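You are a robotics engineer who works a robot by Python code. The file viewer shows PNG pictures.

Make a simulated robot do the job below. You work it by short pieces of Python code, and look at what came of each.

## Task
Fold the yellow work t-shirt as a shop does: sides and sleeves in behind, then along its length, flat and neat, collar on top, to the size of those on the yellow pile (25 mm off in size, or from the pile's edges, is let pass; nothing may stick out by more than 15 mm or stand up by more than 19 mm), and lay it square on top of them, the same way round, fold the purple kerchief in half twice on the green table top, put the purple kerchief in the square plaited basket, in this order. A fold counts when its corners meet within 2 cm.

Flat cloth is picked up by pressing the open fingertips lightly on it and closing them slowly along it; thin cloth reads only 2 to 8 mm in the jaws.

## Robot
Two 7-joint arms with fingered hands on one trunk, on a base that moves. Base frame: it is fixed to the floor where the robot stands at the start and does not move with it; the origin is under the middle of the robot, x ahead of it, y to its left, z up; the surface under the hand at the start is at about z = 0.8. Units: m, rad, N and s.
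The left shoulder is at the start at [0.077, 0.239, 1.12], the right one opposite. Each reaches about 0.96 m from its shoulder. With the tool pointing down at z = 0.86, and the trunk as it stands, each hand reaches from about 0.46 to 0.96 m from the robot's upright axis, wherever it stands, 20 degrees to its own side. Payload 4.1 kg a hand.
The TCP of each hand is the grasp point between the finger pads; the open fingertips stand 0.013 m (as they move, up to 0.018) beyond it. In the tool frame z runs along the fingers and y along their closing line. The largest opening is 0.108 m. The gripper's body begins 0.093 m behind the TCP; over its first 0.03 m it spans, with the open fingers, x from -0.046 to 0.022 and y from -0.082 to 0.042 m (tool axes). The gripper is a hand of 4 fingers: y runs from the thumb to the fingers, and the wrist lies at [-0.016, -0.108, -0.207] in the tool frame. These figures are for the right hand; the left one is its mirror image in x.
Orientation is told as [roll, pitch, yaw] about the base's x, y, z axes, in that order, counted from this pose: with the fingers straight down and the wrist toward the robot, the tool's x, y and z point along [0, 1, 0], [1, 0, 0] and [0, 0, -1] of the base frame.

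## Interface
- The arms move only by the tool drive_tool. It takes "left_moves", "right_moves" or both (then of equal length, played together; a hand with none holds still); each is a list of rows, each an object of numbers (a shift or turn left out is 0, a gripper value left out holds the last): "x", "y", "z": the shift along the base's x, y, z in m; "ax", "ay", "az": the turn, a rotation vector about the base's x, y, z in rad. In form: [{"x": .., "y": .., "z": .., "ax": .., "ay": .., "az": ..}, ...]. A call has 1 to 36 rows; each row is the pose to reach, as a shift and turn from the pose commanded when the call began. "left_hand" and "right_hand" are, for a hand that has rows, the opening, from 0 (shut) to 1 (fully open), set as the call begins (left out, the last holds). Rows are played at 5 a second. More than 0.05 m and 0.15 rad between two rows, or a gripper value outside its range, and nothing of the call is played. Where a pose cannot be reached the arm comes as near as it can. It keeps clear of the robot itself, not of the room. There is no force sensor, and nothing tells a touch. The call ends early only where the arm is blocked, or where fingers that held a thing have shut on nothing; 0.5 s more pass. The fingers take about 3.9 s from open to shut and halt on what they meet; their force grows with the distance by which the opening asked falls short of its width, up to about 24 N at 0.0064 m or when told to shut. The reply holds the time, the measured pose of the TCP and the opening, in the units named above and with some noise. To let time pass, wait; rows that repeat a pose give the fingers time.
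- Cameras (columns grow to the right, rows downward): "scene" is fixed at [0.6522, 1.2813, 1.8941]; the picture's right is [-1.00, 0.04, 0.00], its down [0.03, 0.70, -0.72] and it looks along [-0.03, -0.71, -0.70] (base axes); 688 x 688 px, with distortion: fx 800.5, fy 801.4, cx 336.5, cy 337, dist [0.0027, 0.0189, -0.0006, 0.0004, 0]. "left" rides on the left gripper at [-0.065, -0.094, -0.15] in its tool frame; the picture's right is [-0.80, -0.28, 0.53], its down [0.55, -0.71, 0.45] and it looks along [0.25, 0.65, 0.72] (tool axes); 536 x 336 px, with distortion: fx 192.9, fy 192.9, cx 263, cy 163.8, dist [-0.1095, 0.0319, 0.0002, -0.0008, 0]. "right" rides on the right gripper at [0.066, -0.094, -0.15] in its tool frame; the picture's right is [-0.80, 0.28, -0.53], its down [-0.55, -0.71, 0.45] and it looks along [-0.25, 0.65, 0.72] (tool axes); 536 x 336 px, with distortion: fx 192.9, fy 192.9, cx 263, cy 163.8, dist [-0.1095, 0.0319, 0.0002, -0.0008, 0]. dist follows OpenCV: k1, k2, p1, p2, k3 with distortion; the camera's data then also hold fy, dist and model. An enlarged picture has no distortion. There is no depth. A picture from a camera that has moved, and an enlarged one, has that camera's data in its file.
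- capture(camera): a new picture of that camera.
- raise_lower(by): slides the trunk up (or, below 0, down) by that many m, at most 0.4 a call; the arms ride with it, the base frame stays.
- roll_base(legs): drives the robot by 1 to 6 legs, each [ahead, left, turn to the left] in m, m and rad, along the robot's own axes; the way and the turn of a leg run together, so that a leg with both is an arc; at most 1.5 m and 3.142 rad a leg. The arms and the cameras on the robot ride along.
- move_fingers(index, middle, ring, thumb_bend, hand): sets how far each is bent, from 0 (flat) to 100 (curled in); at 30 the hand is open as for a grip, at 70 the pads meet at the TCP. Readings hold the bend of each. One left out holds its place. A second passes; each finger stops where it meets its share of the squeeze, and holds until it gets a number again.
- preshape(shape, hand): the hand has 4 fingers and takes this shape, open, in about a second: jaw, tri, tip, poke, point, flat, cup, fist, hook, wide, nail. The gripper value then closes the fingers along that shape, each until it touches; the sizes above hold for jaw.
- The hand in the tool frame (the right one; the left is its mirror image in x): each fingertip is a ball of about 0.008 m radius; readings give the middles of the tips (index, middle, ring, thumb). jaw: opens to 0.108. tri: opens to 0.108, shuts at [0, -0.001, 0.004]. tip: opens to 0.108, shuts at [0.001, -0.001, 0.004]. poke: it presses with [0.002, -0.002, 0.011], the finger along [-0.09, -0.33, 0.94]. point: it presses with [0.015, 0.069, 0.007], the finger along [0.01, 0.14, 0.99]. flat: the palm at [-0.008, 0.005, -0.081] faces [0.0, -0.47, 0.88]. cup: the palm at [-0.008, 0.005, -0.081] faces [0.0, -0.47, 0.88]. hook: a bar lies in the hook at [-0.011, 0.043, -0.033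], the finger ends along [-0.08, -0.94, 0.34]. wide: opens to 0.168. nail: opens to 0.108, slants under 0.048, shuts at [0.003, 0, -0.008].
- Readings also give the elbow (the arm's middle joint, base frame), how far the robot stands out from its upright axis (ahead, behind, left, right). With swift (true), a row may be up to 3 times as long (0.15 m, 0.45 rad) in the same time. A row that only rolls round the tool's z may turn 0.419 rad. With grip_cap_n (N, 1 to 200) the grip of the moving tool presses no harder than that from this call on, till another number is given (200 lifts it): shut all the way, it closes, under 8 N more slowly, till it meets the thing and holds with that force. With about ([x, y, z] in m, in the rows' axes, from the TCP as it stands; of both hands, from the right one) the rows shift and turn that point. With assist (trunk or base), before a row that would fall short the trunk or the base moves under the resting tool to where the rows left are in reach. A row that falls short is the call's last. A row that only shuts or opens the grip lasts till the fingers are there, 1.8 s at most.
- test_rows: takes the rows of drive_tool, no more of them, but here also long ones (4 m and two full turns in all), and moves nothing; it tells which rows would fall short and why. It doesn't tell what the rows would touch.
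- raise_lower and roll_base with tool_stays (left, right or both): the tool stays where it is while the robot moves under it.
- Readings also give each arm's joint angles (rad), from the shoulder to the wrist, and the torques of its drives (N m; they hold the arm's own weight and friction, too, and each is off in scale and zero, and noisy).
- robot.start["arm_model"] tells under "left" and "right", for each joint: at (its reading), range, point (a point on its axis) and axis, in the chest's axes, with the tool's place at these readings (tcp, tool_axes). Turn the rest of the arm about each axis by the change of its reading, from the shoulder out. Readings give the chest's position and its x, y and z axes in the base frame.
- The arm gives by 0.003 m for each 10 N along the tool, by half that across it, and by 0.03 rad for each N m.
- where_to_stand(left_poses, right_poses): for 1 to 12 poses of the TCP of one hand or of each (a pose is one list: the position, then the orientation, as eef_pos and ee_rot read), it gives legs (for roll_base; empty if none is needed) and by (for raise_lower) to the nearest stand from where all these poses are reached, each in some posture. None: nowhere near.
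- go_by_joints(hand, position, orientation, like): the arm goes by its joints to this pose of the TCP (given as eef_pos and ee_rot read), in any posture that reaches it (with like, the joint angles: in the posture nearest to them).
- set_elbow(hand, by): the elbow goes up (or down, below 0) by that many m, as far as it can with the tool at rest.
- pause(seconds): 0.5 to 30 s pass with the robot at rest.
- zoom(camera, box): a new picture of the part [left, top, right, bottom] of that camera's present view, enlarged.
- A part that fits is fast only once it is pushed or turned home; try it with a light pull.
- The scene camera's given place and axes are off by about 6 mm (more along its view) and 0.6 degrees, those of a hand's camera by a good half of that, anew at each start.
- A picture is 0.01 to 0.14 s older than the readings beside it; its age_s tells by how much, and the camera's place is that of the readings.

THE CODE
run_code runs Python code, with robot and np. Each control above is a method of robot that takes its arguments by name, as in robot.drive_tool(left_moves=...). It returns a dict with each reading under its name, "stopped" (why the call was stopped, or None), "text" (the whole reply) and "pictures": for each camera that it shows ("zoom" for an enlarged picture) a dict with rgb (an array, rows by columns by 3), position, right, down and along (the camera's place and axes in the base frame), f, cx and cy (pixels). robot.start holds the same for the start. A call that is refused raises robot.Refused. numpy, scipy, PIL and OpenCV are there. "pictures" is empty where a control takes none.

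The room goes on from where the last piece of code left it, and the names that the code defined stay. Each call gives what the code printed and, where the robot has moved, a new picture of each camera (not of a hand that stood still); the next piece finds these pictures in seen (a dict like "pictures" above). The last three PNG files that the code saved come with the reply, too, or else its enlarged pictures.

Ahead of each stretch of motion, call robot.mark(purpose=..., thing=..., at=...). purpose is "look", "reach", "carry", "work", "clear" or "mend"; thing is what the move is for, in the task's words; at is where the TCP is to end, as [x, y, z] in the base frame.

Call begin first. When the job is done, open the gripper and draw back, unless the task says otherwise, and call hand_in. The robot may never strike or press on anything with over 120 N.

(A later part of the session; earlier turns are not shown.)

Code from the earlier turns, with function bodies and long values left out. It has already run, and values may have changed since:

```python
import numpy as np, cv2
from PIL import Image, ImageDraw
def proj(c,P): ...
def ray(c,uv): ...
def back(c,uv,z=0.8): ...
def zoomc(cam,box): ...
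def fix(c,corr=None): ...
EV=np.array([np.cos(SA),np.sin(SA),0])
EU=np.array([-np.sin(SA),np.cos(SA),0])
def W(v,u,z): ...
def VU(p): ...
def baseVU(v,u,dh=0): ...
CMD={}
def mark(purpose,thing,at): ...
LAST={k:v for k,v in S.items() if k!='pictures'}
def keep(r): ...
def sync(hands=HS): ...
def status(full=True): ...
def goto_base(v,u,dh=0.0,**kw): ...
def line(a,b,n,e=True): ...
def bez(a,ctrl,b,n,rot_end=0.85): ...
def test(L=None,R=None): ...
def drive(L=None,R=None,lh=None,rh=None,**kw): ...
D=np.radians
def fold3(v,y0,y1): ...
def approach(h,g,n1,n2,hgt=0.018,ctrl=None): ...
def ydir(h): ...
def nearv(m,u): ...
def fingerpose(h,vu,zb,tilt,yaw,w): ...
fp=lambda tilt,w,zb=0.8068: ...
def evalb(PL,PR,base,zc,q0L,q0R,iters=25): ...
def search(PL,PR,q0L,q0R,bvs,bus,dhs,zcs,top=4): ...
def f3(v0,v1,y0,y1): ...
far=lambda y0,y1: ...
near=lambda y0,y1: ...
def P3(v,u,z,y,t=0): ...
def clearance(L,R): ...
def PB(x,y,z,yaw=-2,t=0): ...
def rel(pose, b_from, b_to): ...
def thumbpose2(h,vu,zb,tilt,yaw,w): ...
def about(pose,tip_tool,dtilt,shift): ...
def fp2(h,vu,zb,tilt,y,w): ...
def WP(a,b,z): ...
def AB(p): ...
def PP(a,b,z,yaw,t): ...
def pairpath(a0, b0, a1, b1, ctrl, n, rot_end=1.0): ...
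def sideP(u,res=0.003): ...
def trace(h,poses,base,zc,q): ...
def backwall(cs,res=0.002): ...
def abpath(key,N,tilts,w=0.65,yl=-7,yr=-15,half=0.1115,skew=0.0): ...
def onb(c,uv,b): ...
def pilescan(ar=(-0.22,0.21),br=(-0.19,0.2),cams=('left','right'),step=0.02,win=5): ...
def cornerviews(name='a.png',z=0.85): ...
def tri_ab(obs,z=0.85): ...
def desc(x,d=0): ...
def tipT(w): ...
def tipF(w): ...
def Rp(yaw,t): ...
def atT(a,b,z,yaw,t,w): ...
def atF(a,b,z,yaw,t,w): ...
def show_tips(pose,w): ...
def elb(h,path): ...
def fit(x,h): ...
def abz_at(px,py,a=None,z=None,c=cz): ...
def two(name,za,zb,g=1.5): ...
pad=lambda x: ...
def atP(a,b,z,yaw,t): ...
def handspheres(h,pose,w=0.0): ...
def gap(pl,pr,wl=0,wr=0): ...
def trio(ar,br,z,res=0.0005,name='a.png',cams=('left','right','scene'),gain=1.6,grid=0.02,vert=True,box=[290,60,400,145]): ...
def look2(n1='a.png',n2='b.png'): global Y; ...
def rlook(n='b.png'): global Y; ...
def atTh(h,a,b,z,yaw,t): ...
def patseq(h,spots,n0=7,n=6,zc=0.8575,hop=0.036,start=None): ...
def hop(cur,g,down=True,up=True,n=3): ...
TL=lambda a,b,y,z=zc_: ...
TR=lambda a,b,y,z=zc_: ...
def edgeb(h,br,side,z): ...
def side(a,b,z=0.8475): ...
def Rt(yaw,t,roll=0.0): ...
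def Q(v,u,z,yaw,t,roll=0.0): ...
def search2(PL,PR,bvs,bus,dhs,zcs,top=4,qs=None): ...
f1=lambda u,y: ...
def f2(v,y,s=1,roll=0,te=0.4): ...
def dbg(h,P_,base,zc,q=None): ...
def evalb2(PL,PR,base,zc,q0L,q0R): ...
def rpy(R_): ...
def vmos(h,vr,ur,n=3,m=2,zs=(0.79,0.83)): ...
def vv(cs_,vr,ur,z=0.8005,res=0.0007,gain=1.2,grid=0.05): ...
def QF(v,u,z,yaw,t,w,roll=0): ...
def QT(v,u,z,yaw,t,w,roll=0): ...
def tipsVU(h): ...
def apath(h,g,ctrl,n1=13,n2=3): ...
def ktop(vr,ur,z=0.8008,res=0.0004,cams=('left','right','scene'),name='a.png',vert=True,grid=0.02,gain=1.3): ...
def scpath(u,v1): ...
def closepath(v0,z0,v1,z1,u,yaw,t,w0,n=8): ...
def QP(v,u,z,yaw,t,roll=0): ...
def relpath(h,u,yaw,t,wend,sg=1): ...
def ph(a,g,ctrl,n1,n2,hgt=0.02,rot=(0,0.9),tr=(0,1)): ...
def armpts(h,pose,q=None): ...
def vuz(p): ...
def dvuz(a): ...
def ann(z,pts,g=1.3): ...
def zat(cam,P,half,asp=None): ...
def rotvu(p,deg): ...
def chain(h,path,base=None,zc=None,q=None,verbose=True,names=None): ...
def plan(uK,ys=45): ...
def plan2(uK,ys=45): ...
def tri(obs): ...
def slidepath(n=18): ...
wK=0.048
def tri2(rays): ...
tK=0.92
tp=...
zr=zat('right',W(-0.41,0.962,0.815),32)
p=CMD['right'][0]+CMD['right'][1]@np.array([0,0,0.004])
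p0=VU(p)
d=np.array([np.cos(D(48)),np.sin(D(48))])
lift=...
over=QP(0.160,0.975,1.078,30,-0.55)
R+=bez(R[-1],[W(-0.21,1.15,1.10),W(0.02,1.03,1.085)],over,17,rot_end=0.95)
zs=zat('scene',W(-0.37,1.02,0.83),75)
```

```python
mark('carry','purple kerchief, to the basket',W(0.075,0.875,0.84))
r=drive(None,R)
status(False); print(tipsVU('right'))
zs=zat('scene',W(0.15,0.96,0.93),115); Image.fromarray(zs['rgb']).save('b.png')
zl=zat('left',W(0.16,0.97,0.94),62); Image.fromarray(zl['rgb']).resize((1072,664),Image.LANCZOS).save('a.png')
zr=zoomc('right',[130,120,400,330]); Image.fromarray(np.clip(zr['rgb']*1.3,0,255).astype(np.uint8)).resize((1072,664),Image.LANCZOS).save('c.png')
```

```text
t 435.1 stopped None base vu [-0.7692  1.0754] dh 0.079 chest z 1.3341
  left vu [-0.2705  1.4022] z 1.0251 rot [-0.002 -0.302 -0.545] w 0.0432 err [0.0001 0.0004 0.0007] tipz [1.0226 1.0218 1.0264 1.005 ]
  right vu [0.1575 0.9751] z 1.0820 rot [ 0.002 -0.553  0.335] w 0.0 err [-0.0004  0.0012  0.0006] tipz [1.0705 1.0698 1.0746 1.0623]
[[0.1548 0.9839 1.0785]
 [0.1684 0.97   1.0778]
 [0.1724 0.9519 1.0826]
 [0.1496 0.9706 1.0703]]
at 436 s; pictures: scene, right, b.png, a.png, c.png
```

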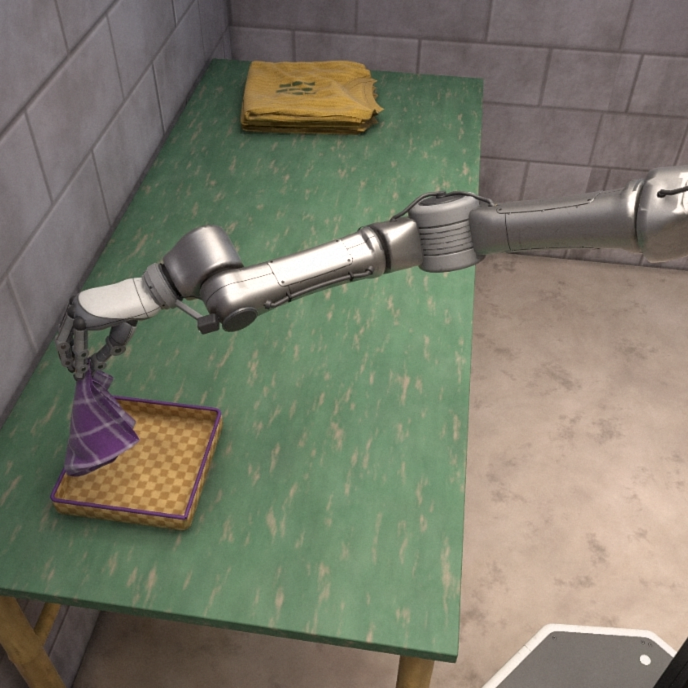

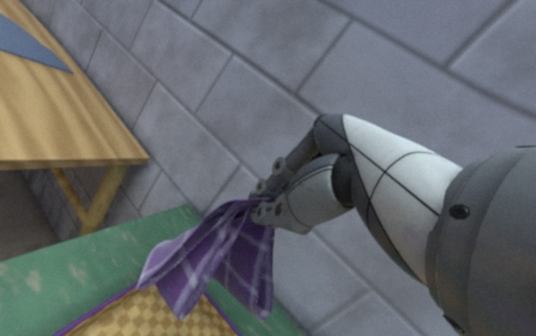

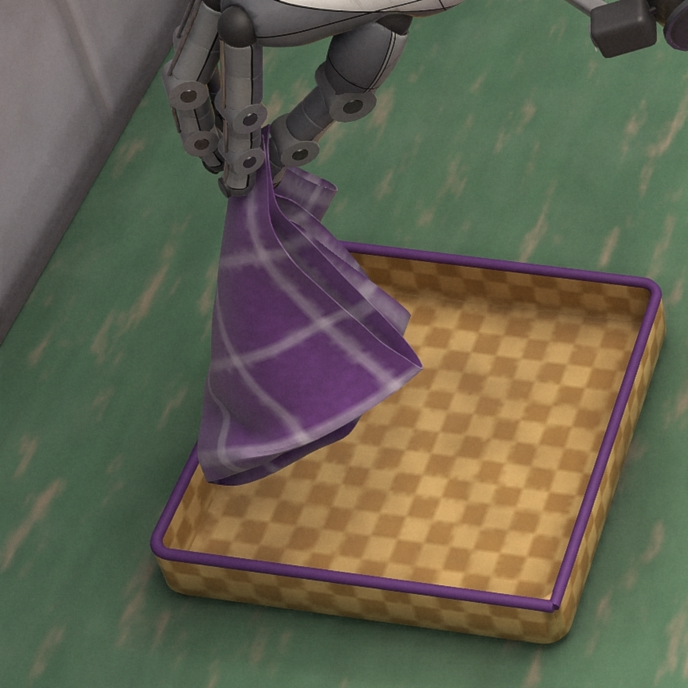

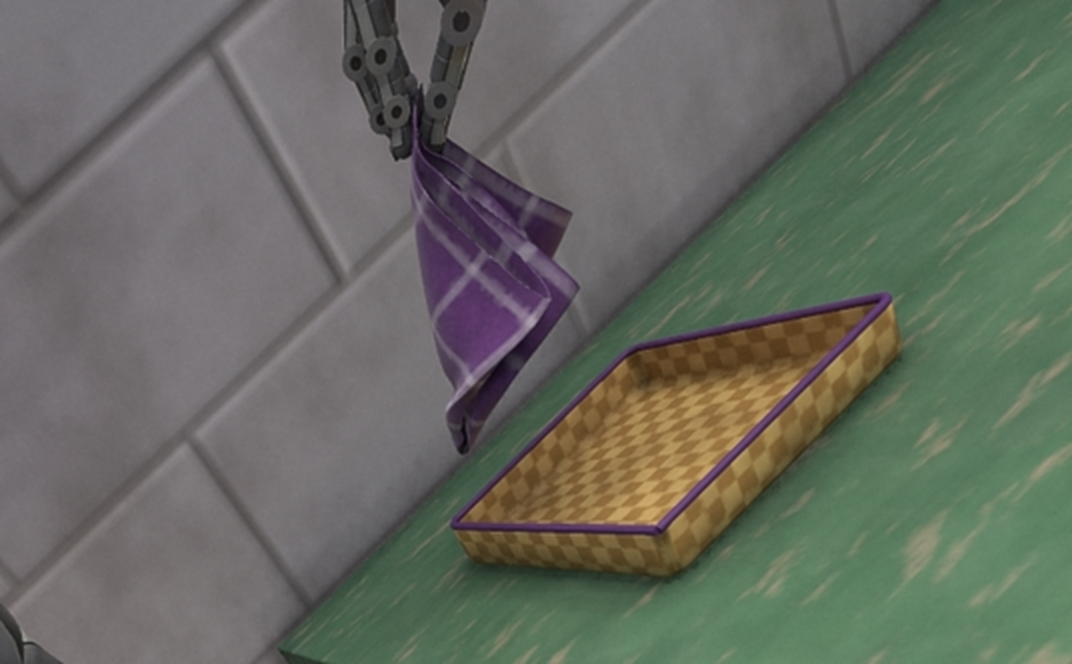

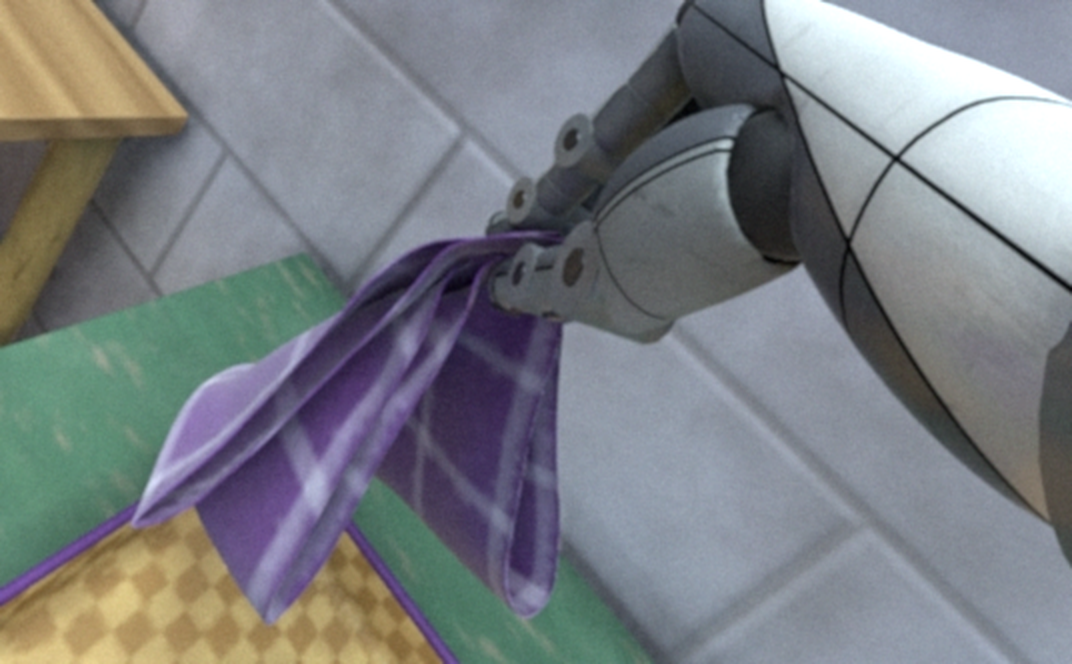

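```python
def px(z,p,size): return (p[0]*z['rgb'].shape[1]/size[0],p[1]*z['rgb'].shape[0]/size[1])
S1=(1072,664)
obs={'tip':[(zl,px(zl,(462,452),S1)),(zs,(215,483))],
 'upperL':[(zl,px(zl,(549,298),S1)),(zs,(422,367)),(zr,px(zr,(133,526),S1))],
 'lowerL':[(zl,px(zl,(579,287),S1)),(zs,(410,316)),(zr,px(zr,(271,624),S1))],
 'right':[(zl,px(zl,(572,212),S1)),(zs,(336,186)),(zr,px(zr,(528,616),S1))]}
pin=CMD['right'][0]+CMD['right'][1]@np.array([0,0,0.004]); print('pinch',vuz(pin))
HP={}
for k,o in obs.items():
    P,res=tri(o); HP[k]=P; e=P-pin; f=np.array([np.cos(D(30)),np.sin(D(30))]); ev=np.array([e@EV,e@EU])
    print(k,vuz(P),res,'fwd %.3f left %.3f down %.3f'%(ev@f,ev@np.array([-f[1],f[0]]),-e[2]),'dist %.3f'%np.linalg.norm(e))
```

```text
pinch [0.16  0.975 1.078]
tip [0.191 1.027 0.895] [0.0011, 0.0011] fwd 0.053 left 0.030 down 0.183 dist 0.193
upperL [0.08  0.998 0.972] [0.0014, 0.0004, 0.0017] fwd -0.057 left 0.060 down 0.106 dist 0.134
lowerL [0.105 0.955 0.954] [0.0002, 0.0015, 0.0017] fwd -0.058 left 0.010 down 0.124 dist 0.137
right [0.161 0.892 0.976] [0.0007, 0.0018, 0.0017] fwd -0.040 left -0.072 down 0.102 dist 0.132
at 436 s; pictures: none, as the robot has not moved
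```

```python
cs=fix(dict(robot.capture(camera='scene')['pictures']['scene'],cam='scene'))
b=LAST['robot x, y, heading']; print(b,LAST['stands out'])
def tob(P):
    e=P[:2]-np.array(b[:2]); return np.round([e[0]*np.cos(b[2])+e[1]*np.sin(b[2]),-e[0]*np.sin(b[2])+e[1]*np.cos(b[2])],3)
for z in (0.1,0.15,0.2,0.25,0.3):
    print(z,[ (tob(P).tolist(),round(float(np.hypot(*tob(P))),3)) for P in back(cs,np.array([(487,686),(552,624),(660,629),(687,655)],float),z)])
zs=zoomc('scene',[380,560,688,688]); Image.fromarray(zs['rgb']).save('b.png')
l=robot.capture(camera='left')['pictures']['left']; cl=fix(dict(l,cam='left'))
Image.fromarray(l['rgb']).resize((1072,672),Image.LANCZOS).save('a.png')
print('leg foot',vuz(back(cl,np.array([(495,300)],float),0.0)[0]))
```

```text
[0.0771, 0.7899, -0.113] [0.94, 0.29, 0.69, 0.46]
0.1 [([0.224, -0.185], 0.291), ([0.063, -0.339], 0.345), ([-0.185, -0.347], 0.393), ([-0.233, -0.289], 0.371)]
0.15 [([0.232, -0.164], 0.284), ([0.076, -0.315], 0.324), ([-0.166, -0.321], 0.361), ([-0.212, -0.266], 0.34)]
0.2 [([0.24, -0.143], 0.279), ([0.088, -0.29], 0.303), ([-0.146, -0.296], 0.33), ([-0.191, -0.242], 0.308)]
0.25 [([0.248, -0.123], 0.277), ([0.101, -0.265], 0.284), ([-0.127, -0.271], 0.299), ([-0.17, -0.219], 0.277)]
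0.3 [([0.256, -0.102], 0.276), ([0.113, -0.24], 0.265), ([-0.107, -0.246], 0.268), ([-0.15, -0.195], 0.246)]
leg foot [-0.351  1.098  0.   ]
at 436 s; pictures: b.png, a.png
```

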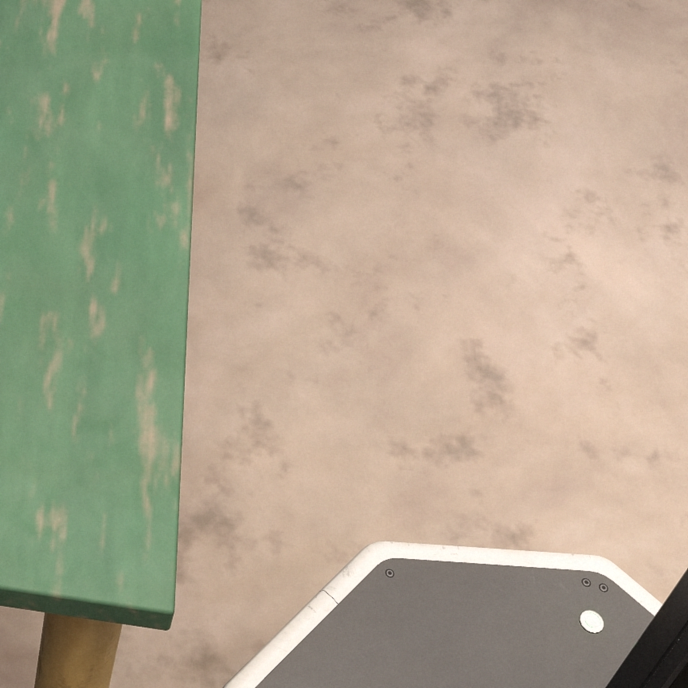

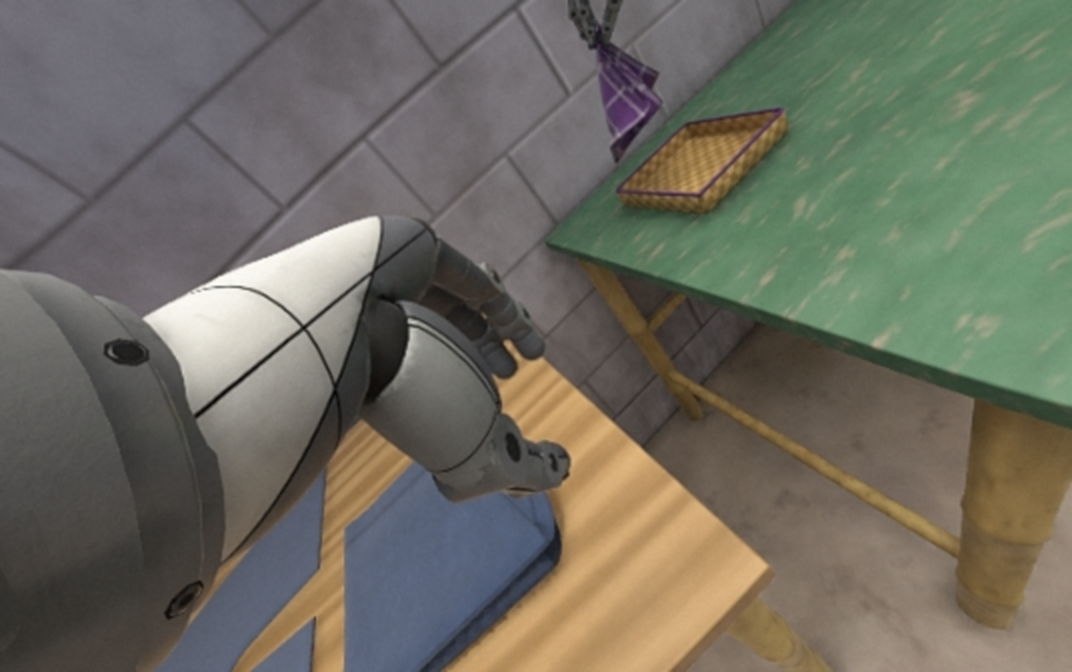

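```python
nb=baseVU(-0.70,0.88,0.66)
q=np.array(LAST['right_joint angles']); b0=np.array(LAST['robot x, y, heading'])
for k in (0.25,0.5,0.75,1.0):
    bb=b0+(np.array(nb)-b0)*k; o=chain('right',[CMD['right']],base=bb,q=q); q=o[-1][1]
print('--')
o=chain('right',[QP(0.11,0.91,1.078,30,-0.3),QP(0.06,0.855,1.078,30,0.0),QP(0.06,0.855,1.078,30,0.3)],base=nb,q=q)
print('--')
o=chain('right',[QP(0.06,0.855,1.013,30,0.0),QP(0.10,0.90,0.97,35,0.15),QP(0.14,0.94,0.92,42,0.3),QP(0.18,0.98,0.855,50,0.4),QP(0.205,1.005,0.865,50,0.4),QP(0.2,1.0,0.92,50,0.2)],base=nb,zc=1.27,q=o[1][1])
# base arc against the leg
b=b0; t=np.array(nb); d=t[:2]-b[:2]; turn=t[2]-b[2]; a=b[2]+turn/2; k=(turn/2)/np.sin(turn/2)
leg=np.array([k*(d[0]*np.cos(a)+d[1]*np.sin(a)),k*(-d[0]*np.sin(a)+d[1]*np.cos(a)),turn]); p=b.copy(); dm=[]
for i in range(20):
    h_=p[2]+leg[2]/40; p[:2]+=np.array([leg[0]*np.cos(h_)-leg[1]*np.sin(h_),leg[0]*np.sin(h_)+leg[1]*np.cos(h_)])/20; p[2]+=leg[2]/20; dm.append(np.linalg.norm(p[:2]-W(-0.354,1.112,0)[:2]))
print(leg,np.round(dm,3))
```

```text
0 [ 0.8   0.69 -0.67  1.34  0.53 -0.53  0.51] 0.0 elbow [-0.3    0.69   1.156] wrist [-0.007  0.86   1.201]
0 [ 0.64  0.77 -0.54  1.51  0.36 -0.64  0.65] 0.0 elbow [-0.271  0.656  1.134] wrist [-0.007  0.86   1.201]
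0 [ 0.49  0.83 -0.43  1.65  0.24 -0.73  0.76] 0.0 elbow [-0.241  0.627  1.119] wrist [-0.007  0.86   1.201]
0 [ 0.34  0.87 -0.32  1.76  0.15 -0.82  0.86] 0.0 elbow [-0.21   0.604  1.11 ] wrist [-0.007  0.86   1.201]
--
0 [ 0.26  1.12 -0.31  1.97  0.49 -1.01  0.87] 0.0 elbow [-0.207  0.534  1.175] wrist [-0.025  0.813  1.248]
1 [ 0.26  1.36 -0.33  2.06  0.89 -1.14  0.86] 0.0 elbow [-0.203  0.496  1.257] wrist [-0.025  0.787  1.289]
2 [ 0.6   1.39 -0.61  1.89  1.23 -1.32  0.75] 0.0 elbow [-0.163  0.538  1.298] wrist [0.033 0.82  1.311]
--
0 [ 0.27  1.39 -0.38  2.06  0.89 -1.11  0.89] 0.0 elbow [-0.202  0.494  1.206] wrist [-0.025  0.787  1.224]
1 [ 0.59  1.25 -0.64  1.77  1.04 -1.16  0.66] 0.0 elbow [-0.156  0.567  1.187] wrist [0.048 0.843 1.195]
2 [ 0.83  1.05 -0.83  1.37  1.19 -1.18  0.35] 0.0 elbow [-0.124  0.66   1.174] wrist [0.12  0.9   1.153]
3 [ 1.05  0.7  -0.93  0.63  1.31 -1.15 -0.16] 0.0 elbow [-0.123  0.813  1.163] wrist [0.181 0.956 1.091]
4 [ 1.23  0.52 -1.18  0.16  1.61 -1.09 -0.4 ] 0.0232 elbow [-0.143  0.903  1.189] wrist [0.182 0.974 1.101]
5 [ 2.94 -0.37 -0.83  0.06  2.37 -1.98 -2.97] 1.335 elbow [-0.673  1.028  1.507] wrist [-0.737  1.313  1.685]
[-0.0061 -0.2101  0.581 ] [0.417 0.418 0.418 0.418 0.418 0.418 0.419 0.419 0.419 0.419 0.419 0.419 0.419 0.418 0.418 0.418 0.418 0.417 0.417 0.417]
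at 436 s; pictures: none, as the robot has not moved
```

```python
nb=baseVU(-0.63,0.79,0.78)
q=np.array(LAST['right_joint angles'])
for k in (0.25,0.5,0.75,1.0):
    bb=b0+(np.array(nb)-b0)*k; o=chain('right',[CMD['right']],base=bb,q=q,verbose=(k==1)); q=o[-1][1]
o=chain('right',[QP(0.11,0.91,1.078,30,-0.3),QP(0.06,0.855,1.078,30,0.0)],base=nb,q=q)
o=chain('right',[QP(0.06,0.855,1.013,30,0.0),QP(0.10,0.90,0.97,35,0.15),QP(0.14,0.94,0.92,42,0.3),QP(0.18,0.98,0.855,50,0.35),QP(0.20,1.00,0.865,50,0.35),QP(0.195,0.995,0.92,50,0.2)],base=nb,zc=1.27,q=o[1][1])
b=b0; t=np.array(nb); d=t[:2]-b[:2]; turn=t[2]-b[2]; a=b[2]+turn/2; k=(turn/2)/np.sin(turn/2)
leg=np.array([k*(d[0]*np.cos(a)+d[1]*np.sin(a)),k*(-d[0]*np.sin(a)+d[1]*np.cos(a)),turn]); p=b.copy(); dm=[]
for i in range(20):
    h_=p[2]+leg[2]/40; p[:2]+=np.array([leg[0]*np.cos(h_)-leg[1]*np.sin(h_),leg[0]*np.sin(h_)+leg[1]*np.cos(h_)])/20; p[2]+=leg[2]/20; dm.append(np.linalg.norm(p[:2]-W(-0.354,1.112,0)[:2]))
print(leg,np.round(dm,3))
if max(x[0] for x in o)<0.002 and min(dm)>0.405:
    mark('carry','purple kerchief, to the basket',W(0.18,0.98,0.86))
    r=goto_base(-0.63,0.79,0.78,tool_stays='right'); print(r['stopped']); print(r['text'][:300]); sync(); status(True); print(tipsVU('right'))
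```

```text
0 [ 0.27  0.79 -0.3   1.94 -0.03 -1.04  0.95] 0.0 elbow [-0.138  0.573  1.079] wrist [-0.007  0.86   1.201]
0 [ 0.19  1.   -0.26  2.17  0.3  -1.28  0.98] 0.0 elbow [-0.125  0.51   1.131] wrist [-0.025  0.813  1.248]
1 [ 0.16  1.28 -0.26  2.29  0.73 -1.37  1.09] 0.0 elbow [-0.106  0.46   1.225] wrist [-0.025  0.787  1.289]
0 [ 0.18  1.37 -0.34  2.29  0.74 -1.29  1.16] 0.0 elbow [-0.1    0.454  1.193] wrist [-0.025  0.787  1.224]
1 [ 0.5   1.29 -0.62  2.01  0.91 -1.24  0.97] 0.0 elbow [-0.063  0.519  1.187] wrist [0.048 0.843 1.195]
2 [ 0.73  1.14 -0.83  1.65  1.09 -1.22  0.68] 0.0 elbow [-0.039  0.597  1.174] wrist [0.12  0.9   1.153]
3 [ 0.86  0.93 -0.94  1.23  1.17 -1.12  0.34] 0.0 elbow [-0.038  0.683  1.149] wrist [0.174 0.947 1.09 ]
4 [ 0.94  0.87 -0.97  1.08  1.22 -1.12  0.26] 0.0 elbow [-0.036  0.718  1.157] wrist [0.194 0.967 1.1  ]
5 [ 0.88  1.04 -0.92  1.38  1.15 -1.05  0.43] 0.0 elbow [-0.029  0.655  1.179] wrist [0.166 0.935 1.148]
[ 0.0079 -0.324   0.701 ] [0.417 0.416 0.416 0.416 0.416 0.416 0.417 0.417 0.417 0.417 0.418 0.418 0.419 0.419 0.42  0.421 0.422 0.422 0.423 0.424]
leg [0.007905319324755704, -0.3240324349351646, 0.7010137822806237]
None
time: 443.6
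left_eef_pos: [0.445, 0.9919, 1.0254]
left_ee_rot: [-0.002, -0.302, 0.134]
left_width: 0.0432
left_shape: jaw
left_bend: [53.0, 54.0, 54.0, 54.0]
left_fingertips: [[-0.0089, 0.0304, 0.0037], [0.0101, 0.0302, 0.0045], [0.0285, 0.0306, -0.0003], [0.0035, -0.031, 0.003]]
left_joint angles: 
t 443.6 stopped None base vu [-0.6264  0.7754] dh 0.758 chest z 1.3329
  left vu [-0.4466  1.3439] z 1.0254 rot [-0.002 -0.302  0.134] w 0.0432 err [0. 0. 0.] tipz [1.0229 1.0221 1.0267 1.0053]
     q [0.501, 1.52, -1.182, 2.295, -0.131, -0.52, 1.506] elbow [-0.025, 1.0771, 1.311] tq [10.3, 15.04, 6.83, 2.41, -0.82, 0.09, 0.05]
  right vu [0.1615 0.9475] z 1.0820 rot [ 0.    -0.55   0.312] w 0.0 err [0. 0. 0.] tipz [1.0705 1.0698 1.0747 1.0623]
     q [0.269, 0.775, -0.284, 1.957, -0.035, -1.058, 0.934] elbow [0.591, 0.158, 1.073] tq [15.48, 10.21, 8.15, 5.29, -1.32, 0.59, -0.29]
[[0.1589 0.9564 1.0785]
 [0.1722 0.9421 1.0778]
 [0.1757 0.924  1.0827]
 [0.1534 0.9432 1.0703]]
at 444 s; pictures: scene, right, left
```

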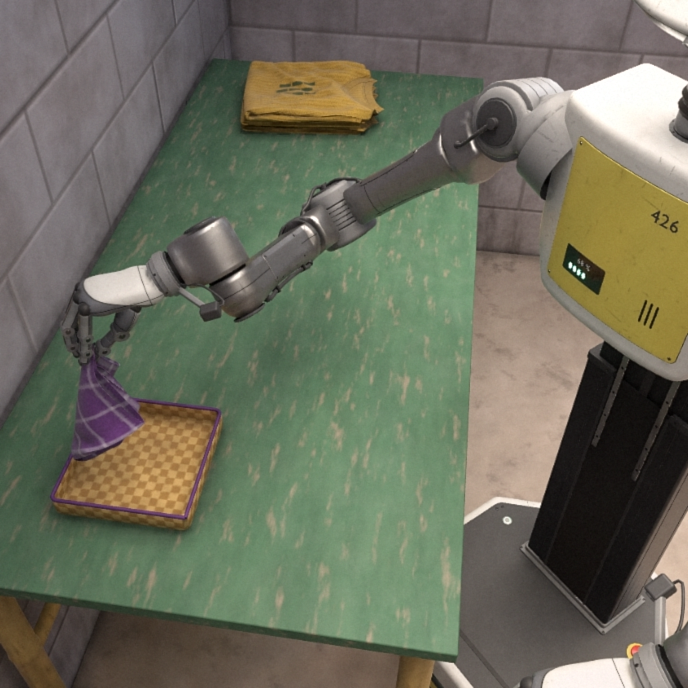

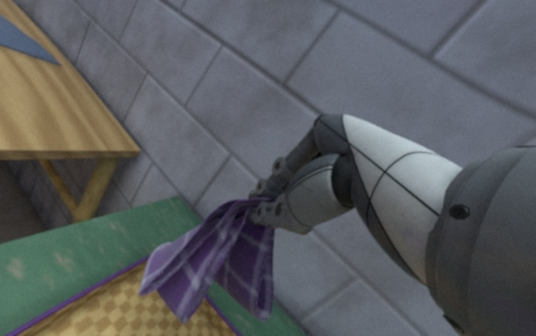

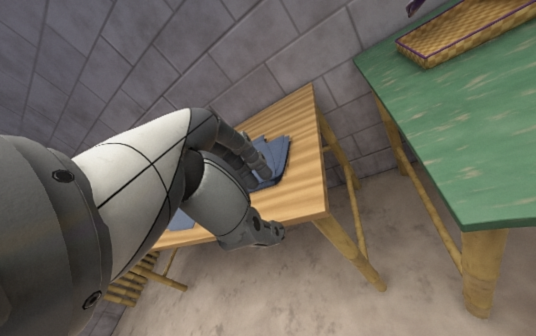

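```python
g=QP(0.070,0.862,1.070,28,-0.05)
R=line(CMD['right'],g,8)+[g]
if test(None,R):
    mark('carry','purple kerchief, to the basket',W(0.18,0.98,0.86))
    r=drive(None,R)
    status(False); print(tipsVU('right'))
    zs=zat('scene',W(0.08,0.88,0.93),115); Image.fromarray(zs['rgb']).save('b.png')
    zr=zoomc('right',[130,130,400,336]); Image.fromarray(np.clip(zr['rgb']*1.3,0,255).astype(np.uint8)).resize((1072,664),Image.LANCZOS).save('c.png')
```

```text
R steps [0.019 0.077]
every row is in reach
t 446.5 stopped None base vu [-0.6264  0.7754] dh 0.758 chest z 1.3332
  left vu [-0.4465  1.344 ] z 1.0253 rot [-0.002 -0.302  0.134] w 0.0432 err [ 0.0002  0.0001 -0.0001] tipz [1.0228 1.022  1.0266 1.0052]
  right vu [0.0697 0.8618] z 1.0742 rot [-0.004 -0.054  0.297] w 0.0 err [-0.0001 -0.      0.0002] tipz [1.0621 1.0593 1.0664 1.0603]
[[0.0656 0.8698 1.0701]
 [0.0779 0.8549 1.0673]
 [0.0838 0.8382 1.0744]
 [0.0577 0.8555 1.0683]]
at 447 s; pictures: scene, right, b.png, c.png
```

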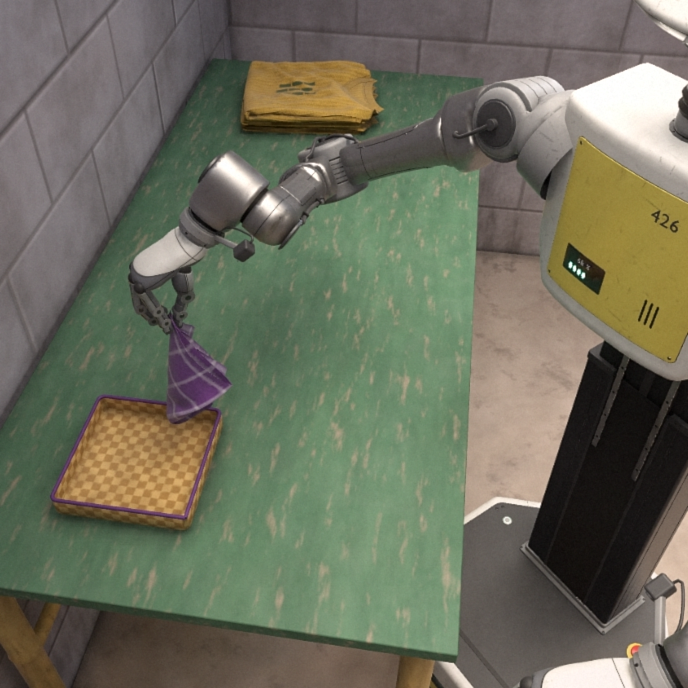

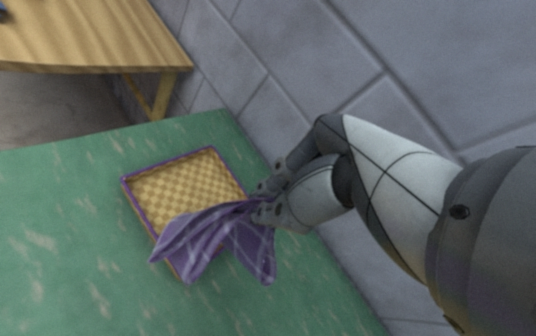

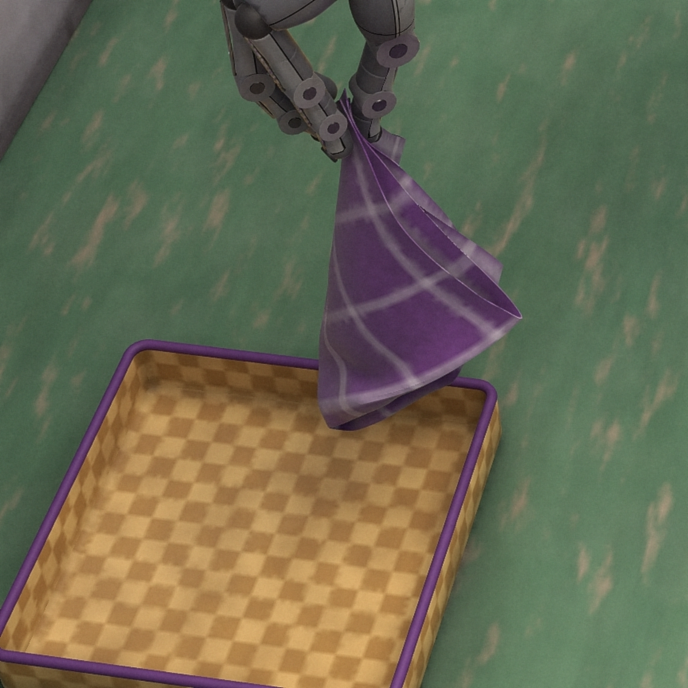

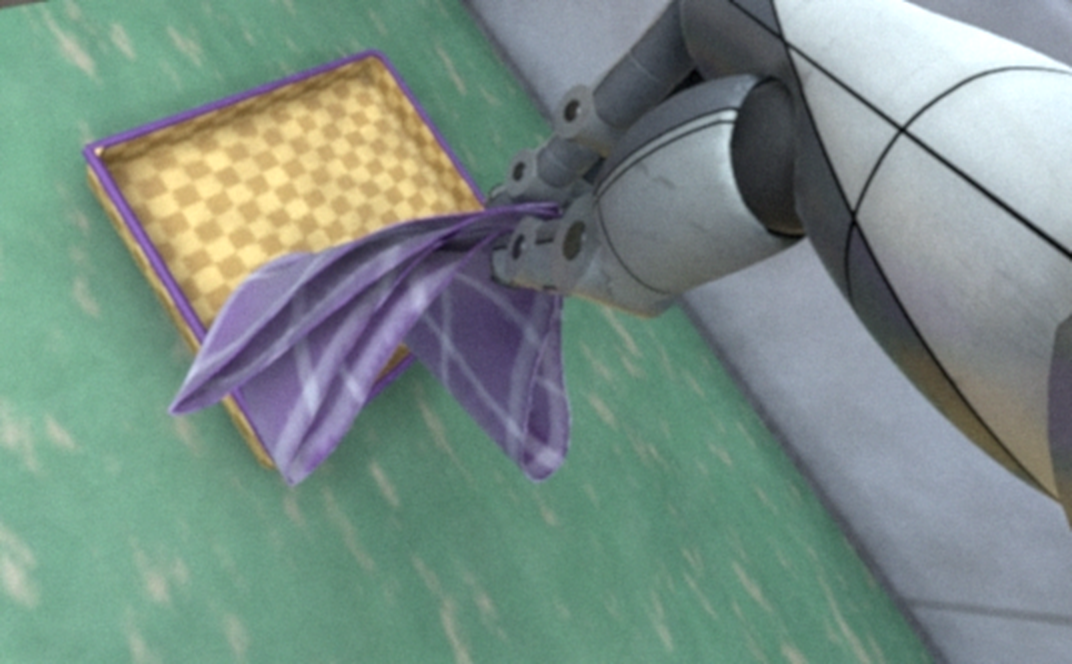

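```python
obs={'upperL':[(zs,(522,317)),(zr,px(zr,(170,413),S1))],'lowerL':[(zs,(502,265)),(zr,px(zr,(292,484),S1))],'right':[(zs,(404,139)),(zr,px(zr,(538,480),S1))]}
pin=CMD['right'][0]+CMD['right'][1]@np.array([0,0,0.004]); print('pinch',vuz(pin))
for k,o in obs.items():
    P,res=tri(o); HP[k]=P; print(k,vuz(P),res,'rel',dvuz((P-pin)*1000),'dist %.3f'%np.linalg.norm(P-pin))
def onsphere(z,uv,ctr,r):
    c=fix(z); d=ray(c,np.array([uv],float))[0]; d/=np.linalg.norm(d); e=c['position']-ctr; b_=e@d; disc=b_*b_-(e@e-r*r)
    return c['position']+d*(-b_+np.sqrt(max(disc,0)))
P=onsphere(zs,(338,430),pin,0.193); HP['tip']=P; print('tip',vuz(P),dvuz((P-pin)*1000),[round(float(np.linalg.norm(P-HP[k])),3) for k in obs])
```

```text
pinch [0.07  0.862 1.07 ]
upperL [-0.022  0.881  0.97 ] [0.0011, 0.0011] rel [ -92.41   18.99 -100.35] dist 0.138
lowerL [0.001 0.833 0.954] [0.0023, 0.0023] rel [ -69.19  -28.91 -116.21] dist 0.138
right [0.075 0.763 0.969] [0.0006, 0.0006] rel [   4.64  -98.95 -101.05] dist 0.142
tip [0.084 0.9   0.881] [  13.6    38.1  -188.71] [0.139, 0.129, 0.163]
at 447 s; pictures: none, as the robot has not moved
```

```python
C0=np.array([0.023,0.824]); dg=np.array([1,1])/np.sqrt(2); lf=np.array([-1,1])/np.sqrt(2)
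def QD(s,l,z,yaw,t): p=C0+s*dg+l*lf; return QP(p[0],p[1],z,yaw,t)
pre=QD(-0.072,-0.016,1.02,28,0.05)
A1=bez(CMD['right'],[W(*(C0-0.065*dg-0.016*lf),1.075)],pre,8)
lean=[(-0.073,-0.016,1.003,28,0.06),(-0.068,-0.015,0.991,28,0.08),(-0.052,-0.013,0.987,29,0.11),(-0.030,-0.010,0.986,31,0.15),(-0.007,-0.007,0.984,33,0.19),(0.016,-0.004,0.978,35,0.23),(0.039,-0.002,0.970,37,0.27),(0.061,0,0.959,39,0.31),(0.081,0,0.946,41,0.35),(0.098,0,0.934,43,0.38)]
A2=[QD(*x) for x in lean]
drag=[(0.115,0,0.930,44,0.40),(0.133,0,0.930,45,0.40),(0.150,0,0.929,46,0.40),(0.166,0,0.925,47,0.40),(0.180,0,0.913,48,0.40),(0.195,0,0.893,49,0.40),(0.208,0,0.874,50,0.40),(0.220,0,0.858,50,0.40),(0.245,0,0.868,50,0.38)]
A3=[QD(*x) for x in drag]
print(test(None,A1+A2+A3)); elb('right',A1+A2+A3)
```

```text
R steps [0.027 0.053]
every row is in reach
True
right 0 [ 0.18  0.99 -0.17  2.29  0.56 -1.58  0.94] 0.0 elbow [-0.1285  0.4833] 1.129 wrist [-0.0382  0.7777] 1.276
right 3 [-0.05  1.07 -0.06  2.45  0.61 -1.55  0.99] 0.0 elbow [-0.1655  0.419 ] 1.146 wrist [-0.0784  0.7252] 1.27
right 6 [-0.18  1.09 -0.05  2.48  0.58 -1.48  1.  ] 0.0 elbow [-0.1921  0.3893] 1.153 wrist [-0.0936  0.7031] 1.244
right 9 [-0.18  1.07 -0.14  2.42  0.53 -1.42  1.01] 0.0 elbow [-0.1956  0.3913] 1.146 wrist [-0.0871  0.7082] 1.21
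right 12 [ 0.09  1.11 -0.29  2.23  0.73 -1.43  0.92] 0.0 elbow [-0.1352  0.4456] 1.157 wrist [-0.0238  0.7643] 1.212
right 15 [ 0.37  1.04 -0.48  1.94  0.87 -1.43  0.75] 0.0 elbow [-0.0913  0.5183] 1.158 wrist [0.0464 0.8301] 1.193
right 18 [ 0.56  0.95 -0.61  1.64  0.96 -1.4   0.56] 0.0 elbow [-0.0683  0.5845] 1.16 wrist [0.1031 0.8814] 1.166
right 21 [ 0.7   0.88 -0.68  1.42  1.   -1.35  0.43] 0.0 elbow [-0.0561  0.6363] 1.168 wrist [0.1404 0.9175] 1.161
right 24 [ 0.8   0.74 -0.76  1.08  1.01 -1.21  0.24] 0.0 elbow [-0.0607  0.6996] 1.161 wrist [0.1713 0.9472] 1.11
right 26 [ 0.91  0.64 -0.79  0.8   1.05 -1.13  0.11] 0.0 elbow [-0.0648  0.756 ] 1.174 wrist [0.1944 0.9697] 1.104
at 448 s; pictures: scene
```

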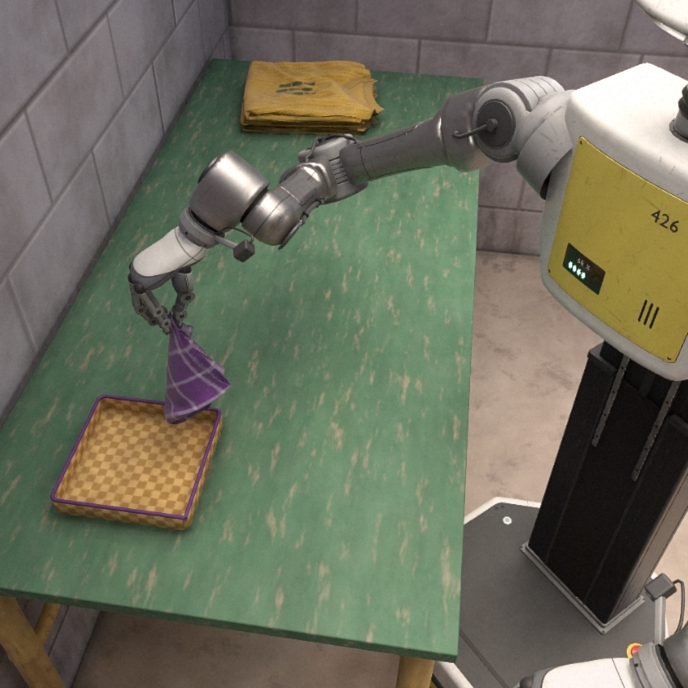

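```python
mark('carry','purple kerchief, lay it in the basket',A3[-2][0])
r=drive(None,A1+A2[:8])
status(False); print(tipsVU('right'))
zs=zat('scene',W(0.05,0.86,0.87),100); Image.fromarray(zs['rgb']).save('b.png')
zr=zoomc('right',[100,110,400,336]); Image.fromarray(np.clip(zr['rgb']*1.3,0,255).astype(np.uint8)).resize((1072,664),Image.LANCZOS).save('c.png')
```

```text
t 452.1 stopped None base vu [-0.6264  0.7754] dh 0.758 chest z 1.3332
  left vu [-0.4464  1.3441] z 1.0252 rot [-0.002 -0.302  0.134] w 0.0432 err [ 0.0003  0.0002 -0.0002] tipz [1.0227 1.0219 1.0265 1.0051]
  right vu [0.0673 0.8682] z 0.9631 rot [0.    0.312 0.494] w 0.0 err [0.0002 0.0002 0.0003] tipz [0.9512 0.9472 0.9547 0.9544]
[[0.0605 0.8743 0.9592]
 [0.0745 0.8613 0.9552]
 [0.0857 0.8477 0.9627]
 [0.0557 0.8589 0.9624]]
at 452 s; pictures: scene, right, b.png, c.png
```

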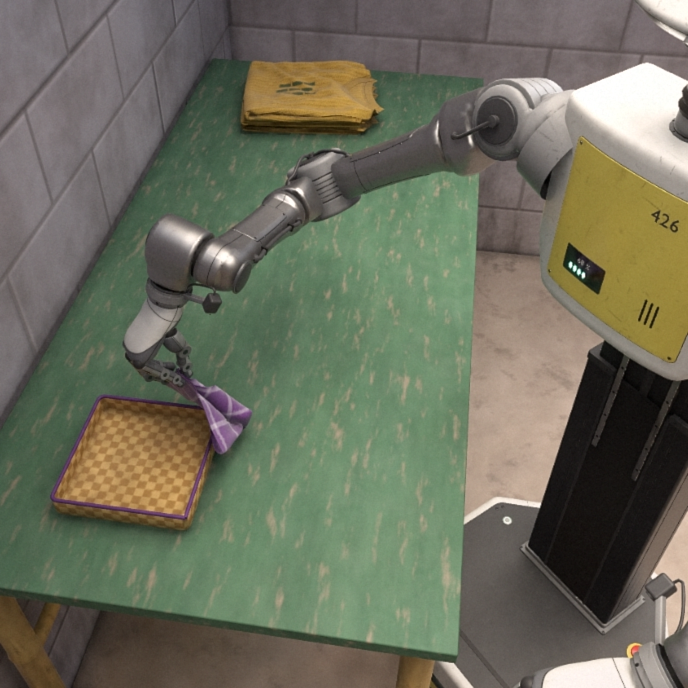

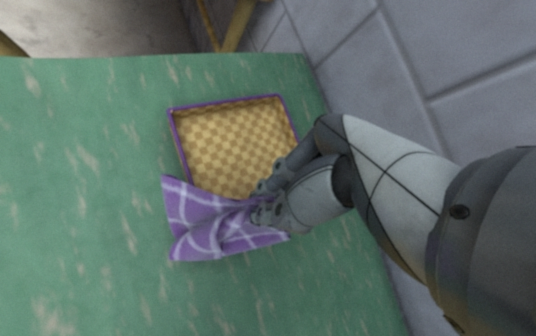

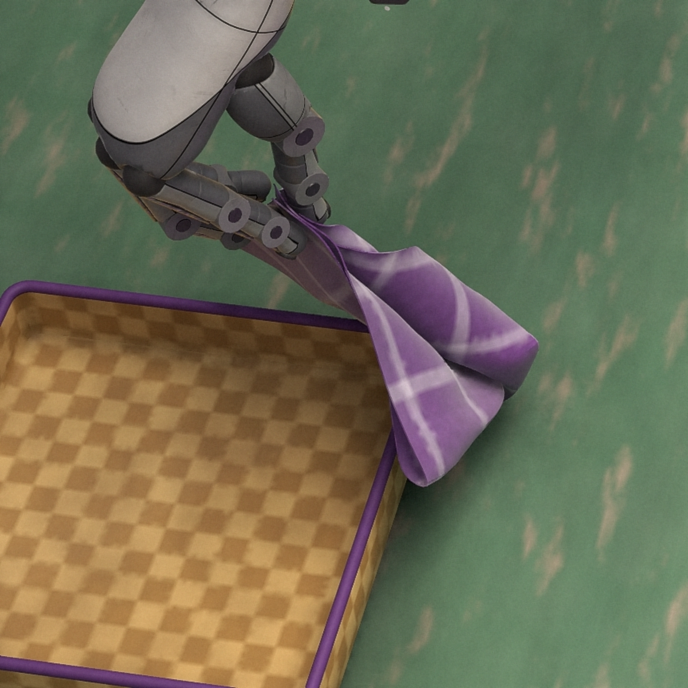

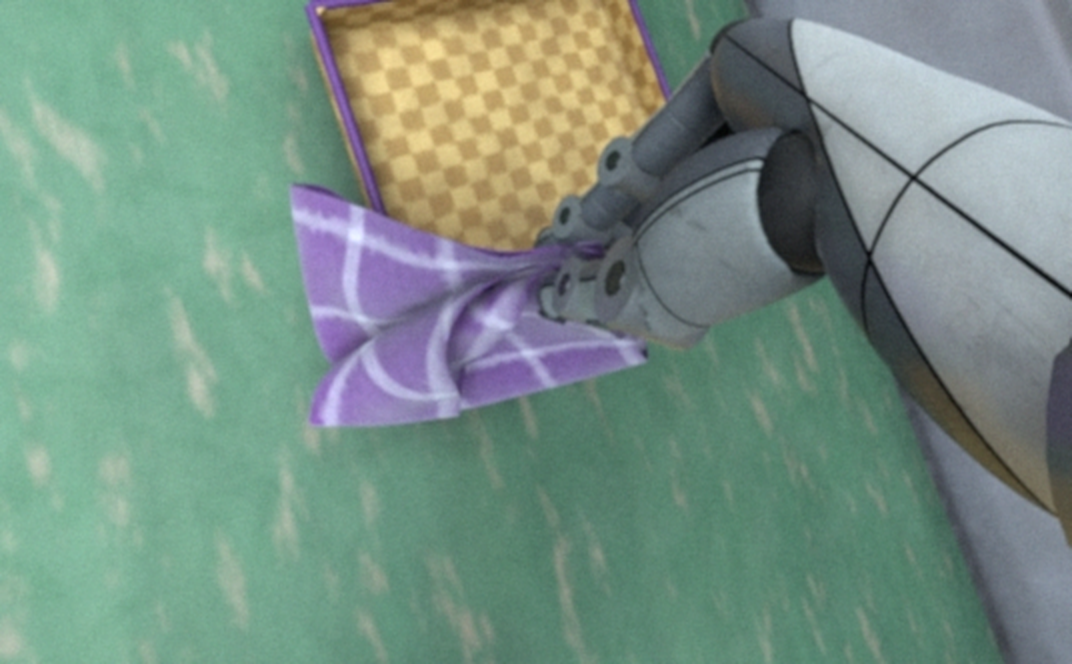

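```python
obs={'upperL':[(zs,(424,487)),(zr,px(zr,(292,185),S1))],'lowerL':[(zs,(538,345)),(zr,px(zr,(311,425),S1))]}
pin=CMD['right'][0]+CMD['right'][1]@np.array([0,0,0.004]); print('pinch',vuz(pin))
def slz(P): e=VU(P)-C0; return np.round([e@dg,e@lf,P[2]],3)
for k,o in obs.items():
    P,res=tri(o); HP[k]=P; print(k,vuz(P),res,'s,l,z',slz(P),'dist %.3f'%np.linalg.norm(P-pin))
for name,a_,b_ in (('crease end',(505,398),(332,362)),('stripe end',(415,247),(458,415))):
    P,res=tri([(zs,a_),(zr,px(zr,b_,S1))]); print(name,vuz(P),res,slz(P))
zs2=zat('scene',W(0.0,0.84,0.87),57); Image.fromarray(zs2['rgb']).save('b.png')
zr2=zoomc('right',[150,160,300,275]); Image.fromarray(np.clip(zr2['rgb']*1.3,0,255).astype(np.uint8)).resize((1340,830),Image.LANCZOS).save('c.png')
l=robot.capture(camera='left')['pictures']['left']; print(proj(fix(dict(l,cam='left')),W(0,0.84,0.87)))
```

```text
pinch [0.066 0.867 0.959]
upperL [-0.012  0.939  0.873] [0.0016, 0.0016] s,l,z [0.056 0.106 0.873] dist 0.137
lowerL [-0.037  0.833  0.852] [0.0007, 0.0007] s,l,z [-0.036  0.049  0.852] dist 0.153
crease end [-0.023  0.852  0.832] [0.0015, 0.0015] [-0.013  0.052  0.832]
stripe end [0.02  0.822 0.902] [0.0017, 0.0017] [-0.004  0.001  0.902]
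[[615.486  -56.7607]]
at 453 s; pictures: b.png, c.png
```

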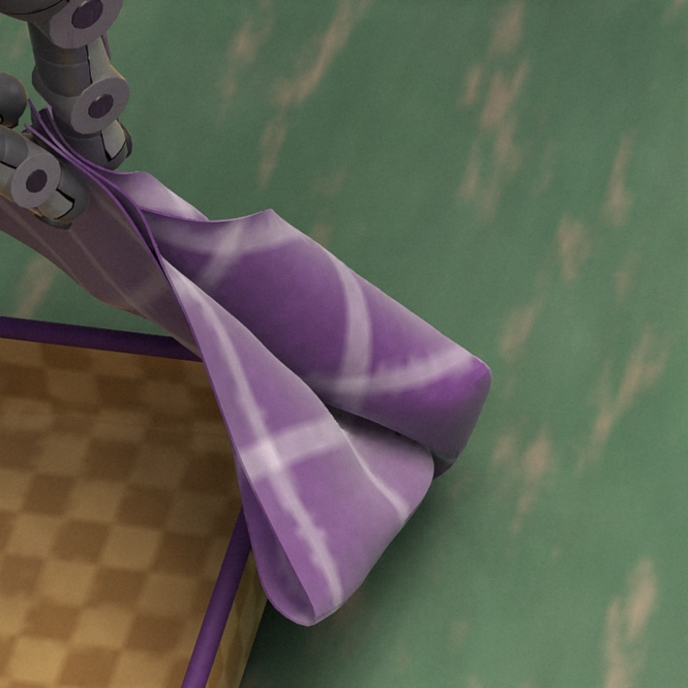

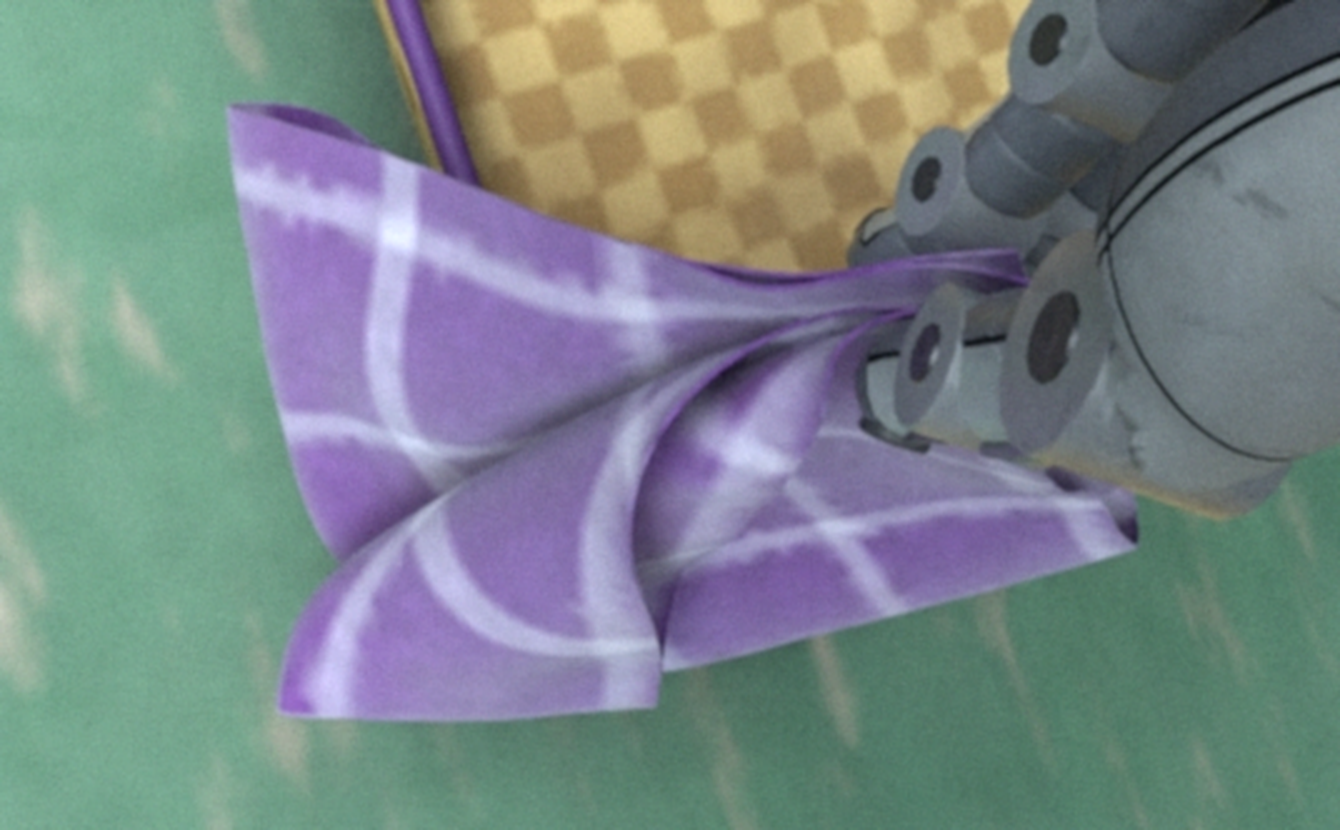

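```python
bk=[(0.040,0,0.971,36,0.28),(0.015,0,0.981,32,0.25),(-0.012,0,0.988,27,0.22),(-0.038,0,0.992,21,0.20),(-0.058,0,1.000,15,0.18),(-0.068,0,1.012,9,0.17),(-0.070,0,1.018,4,0.17)]
R=[QD(*x) for x in bk]; R+=[R[-1]]
if test(None,R):
    mark('mend','purple kerchief, let the curled flap hang out',R[-1][0])
    r=drive(None,R)
    status(False); print(tipsVU('right'))
    zs=zat('scene',W(-0.01,0.80,0.90),90); Image.fromarray(zs['rgb']).save('b.png')
    zr=zoomc('right',[110,130,380,336]); Image.fromarray(np.clip(zr['rgb']*1.3,0,255).astype(np.uint8)).resize((1072,664),Image.LANCZOS).save('c.png')
else: elb('right',R)
```

```text
R steps [0.028 0.107]
every row is in reach
t 455.8 stopped None base vu [-0.6264  0.7754] dh 0.758 chest z 1.3337
  left vu [-0.4465  1.3439] z 1.0254 rot [-0.002 -0.302  0.134] w 0.0432 err [0.0001 0.     0.    ] tipz [1.0229 1.0221 1.0267 1.0053]
  right vu [-0.0254  0.7752] z 1.0219 rot [-0.002  0.173 -0.124] w 0.0 err [ 0.0006  0.0006 -0.    ] tipz [1.0099 1.0063 1.0137 1.0112]
[[-0.0268  0.7841  1.0179]
 [-0.0224  0.7655  1.0143]
 [-0.0222  0.7479  1.0217]
 [-0.0399  0.7743  1.0192]]
at 456 s; pictures: scene, right, b.png, c.png
```

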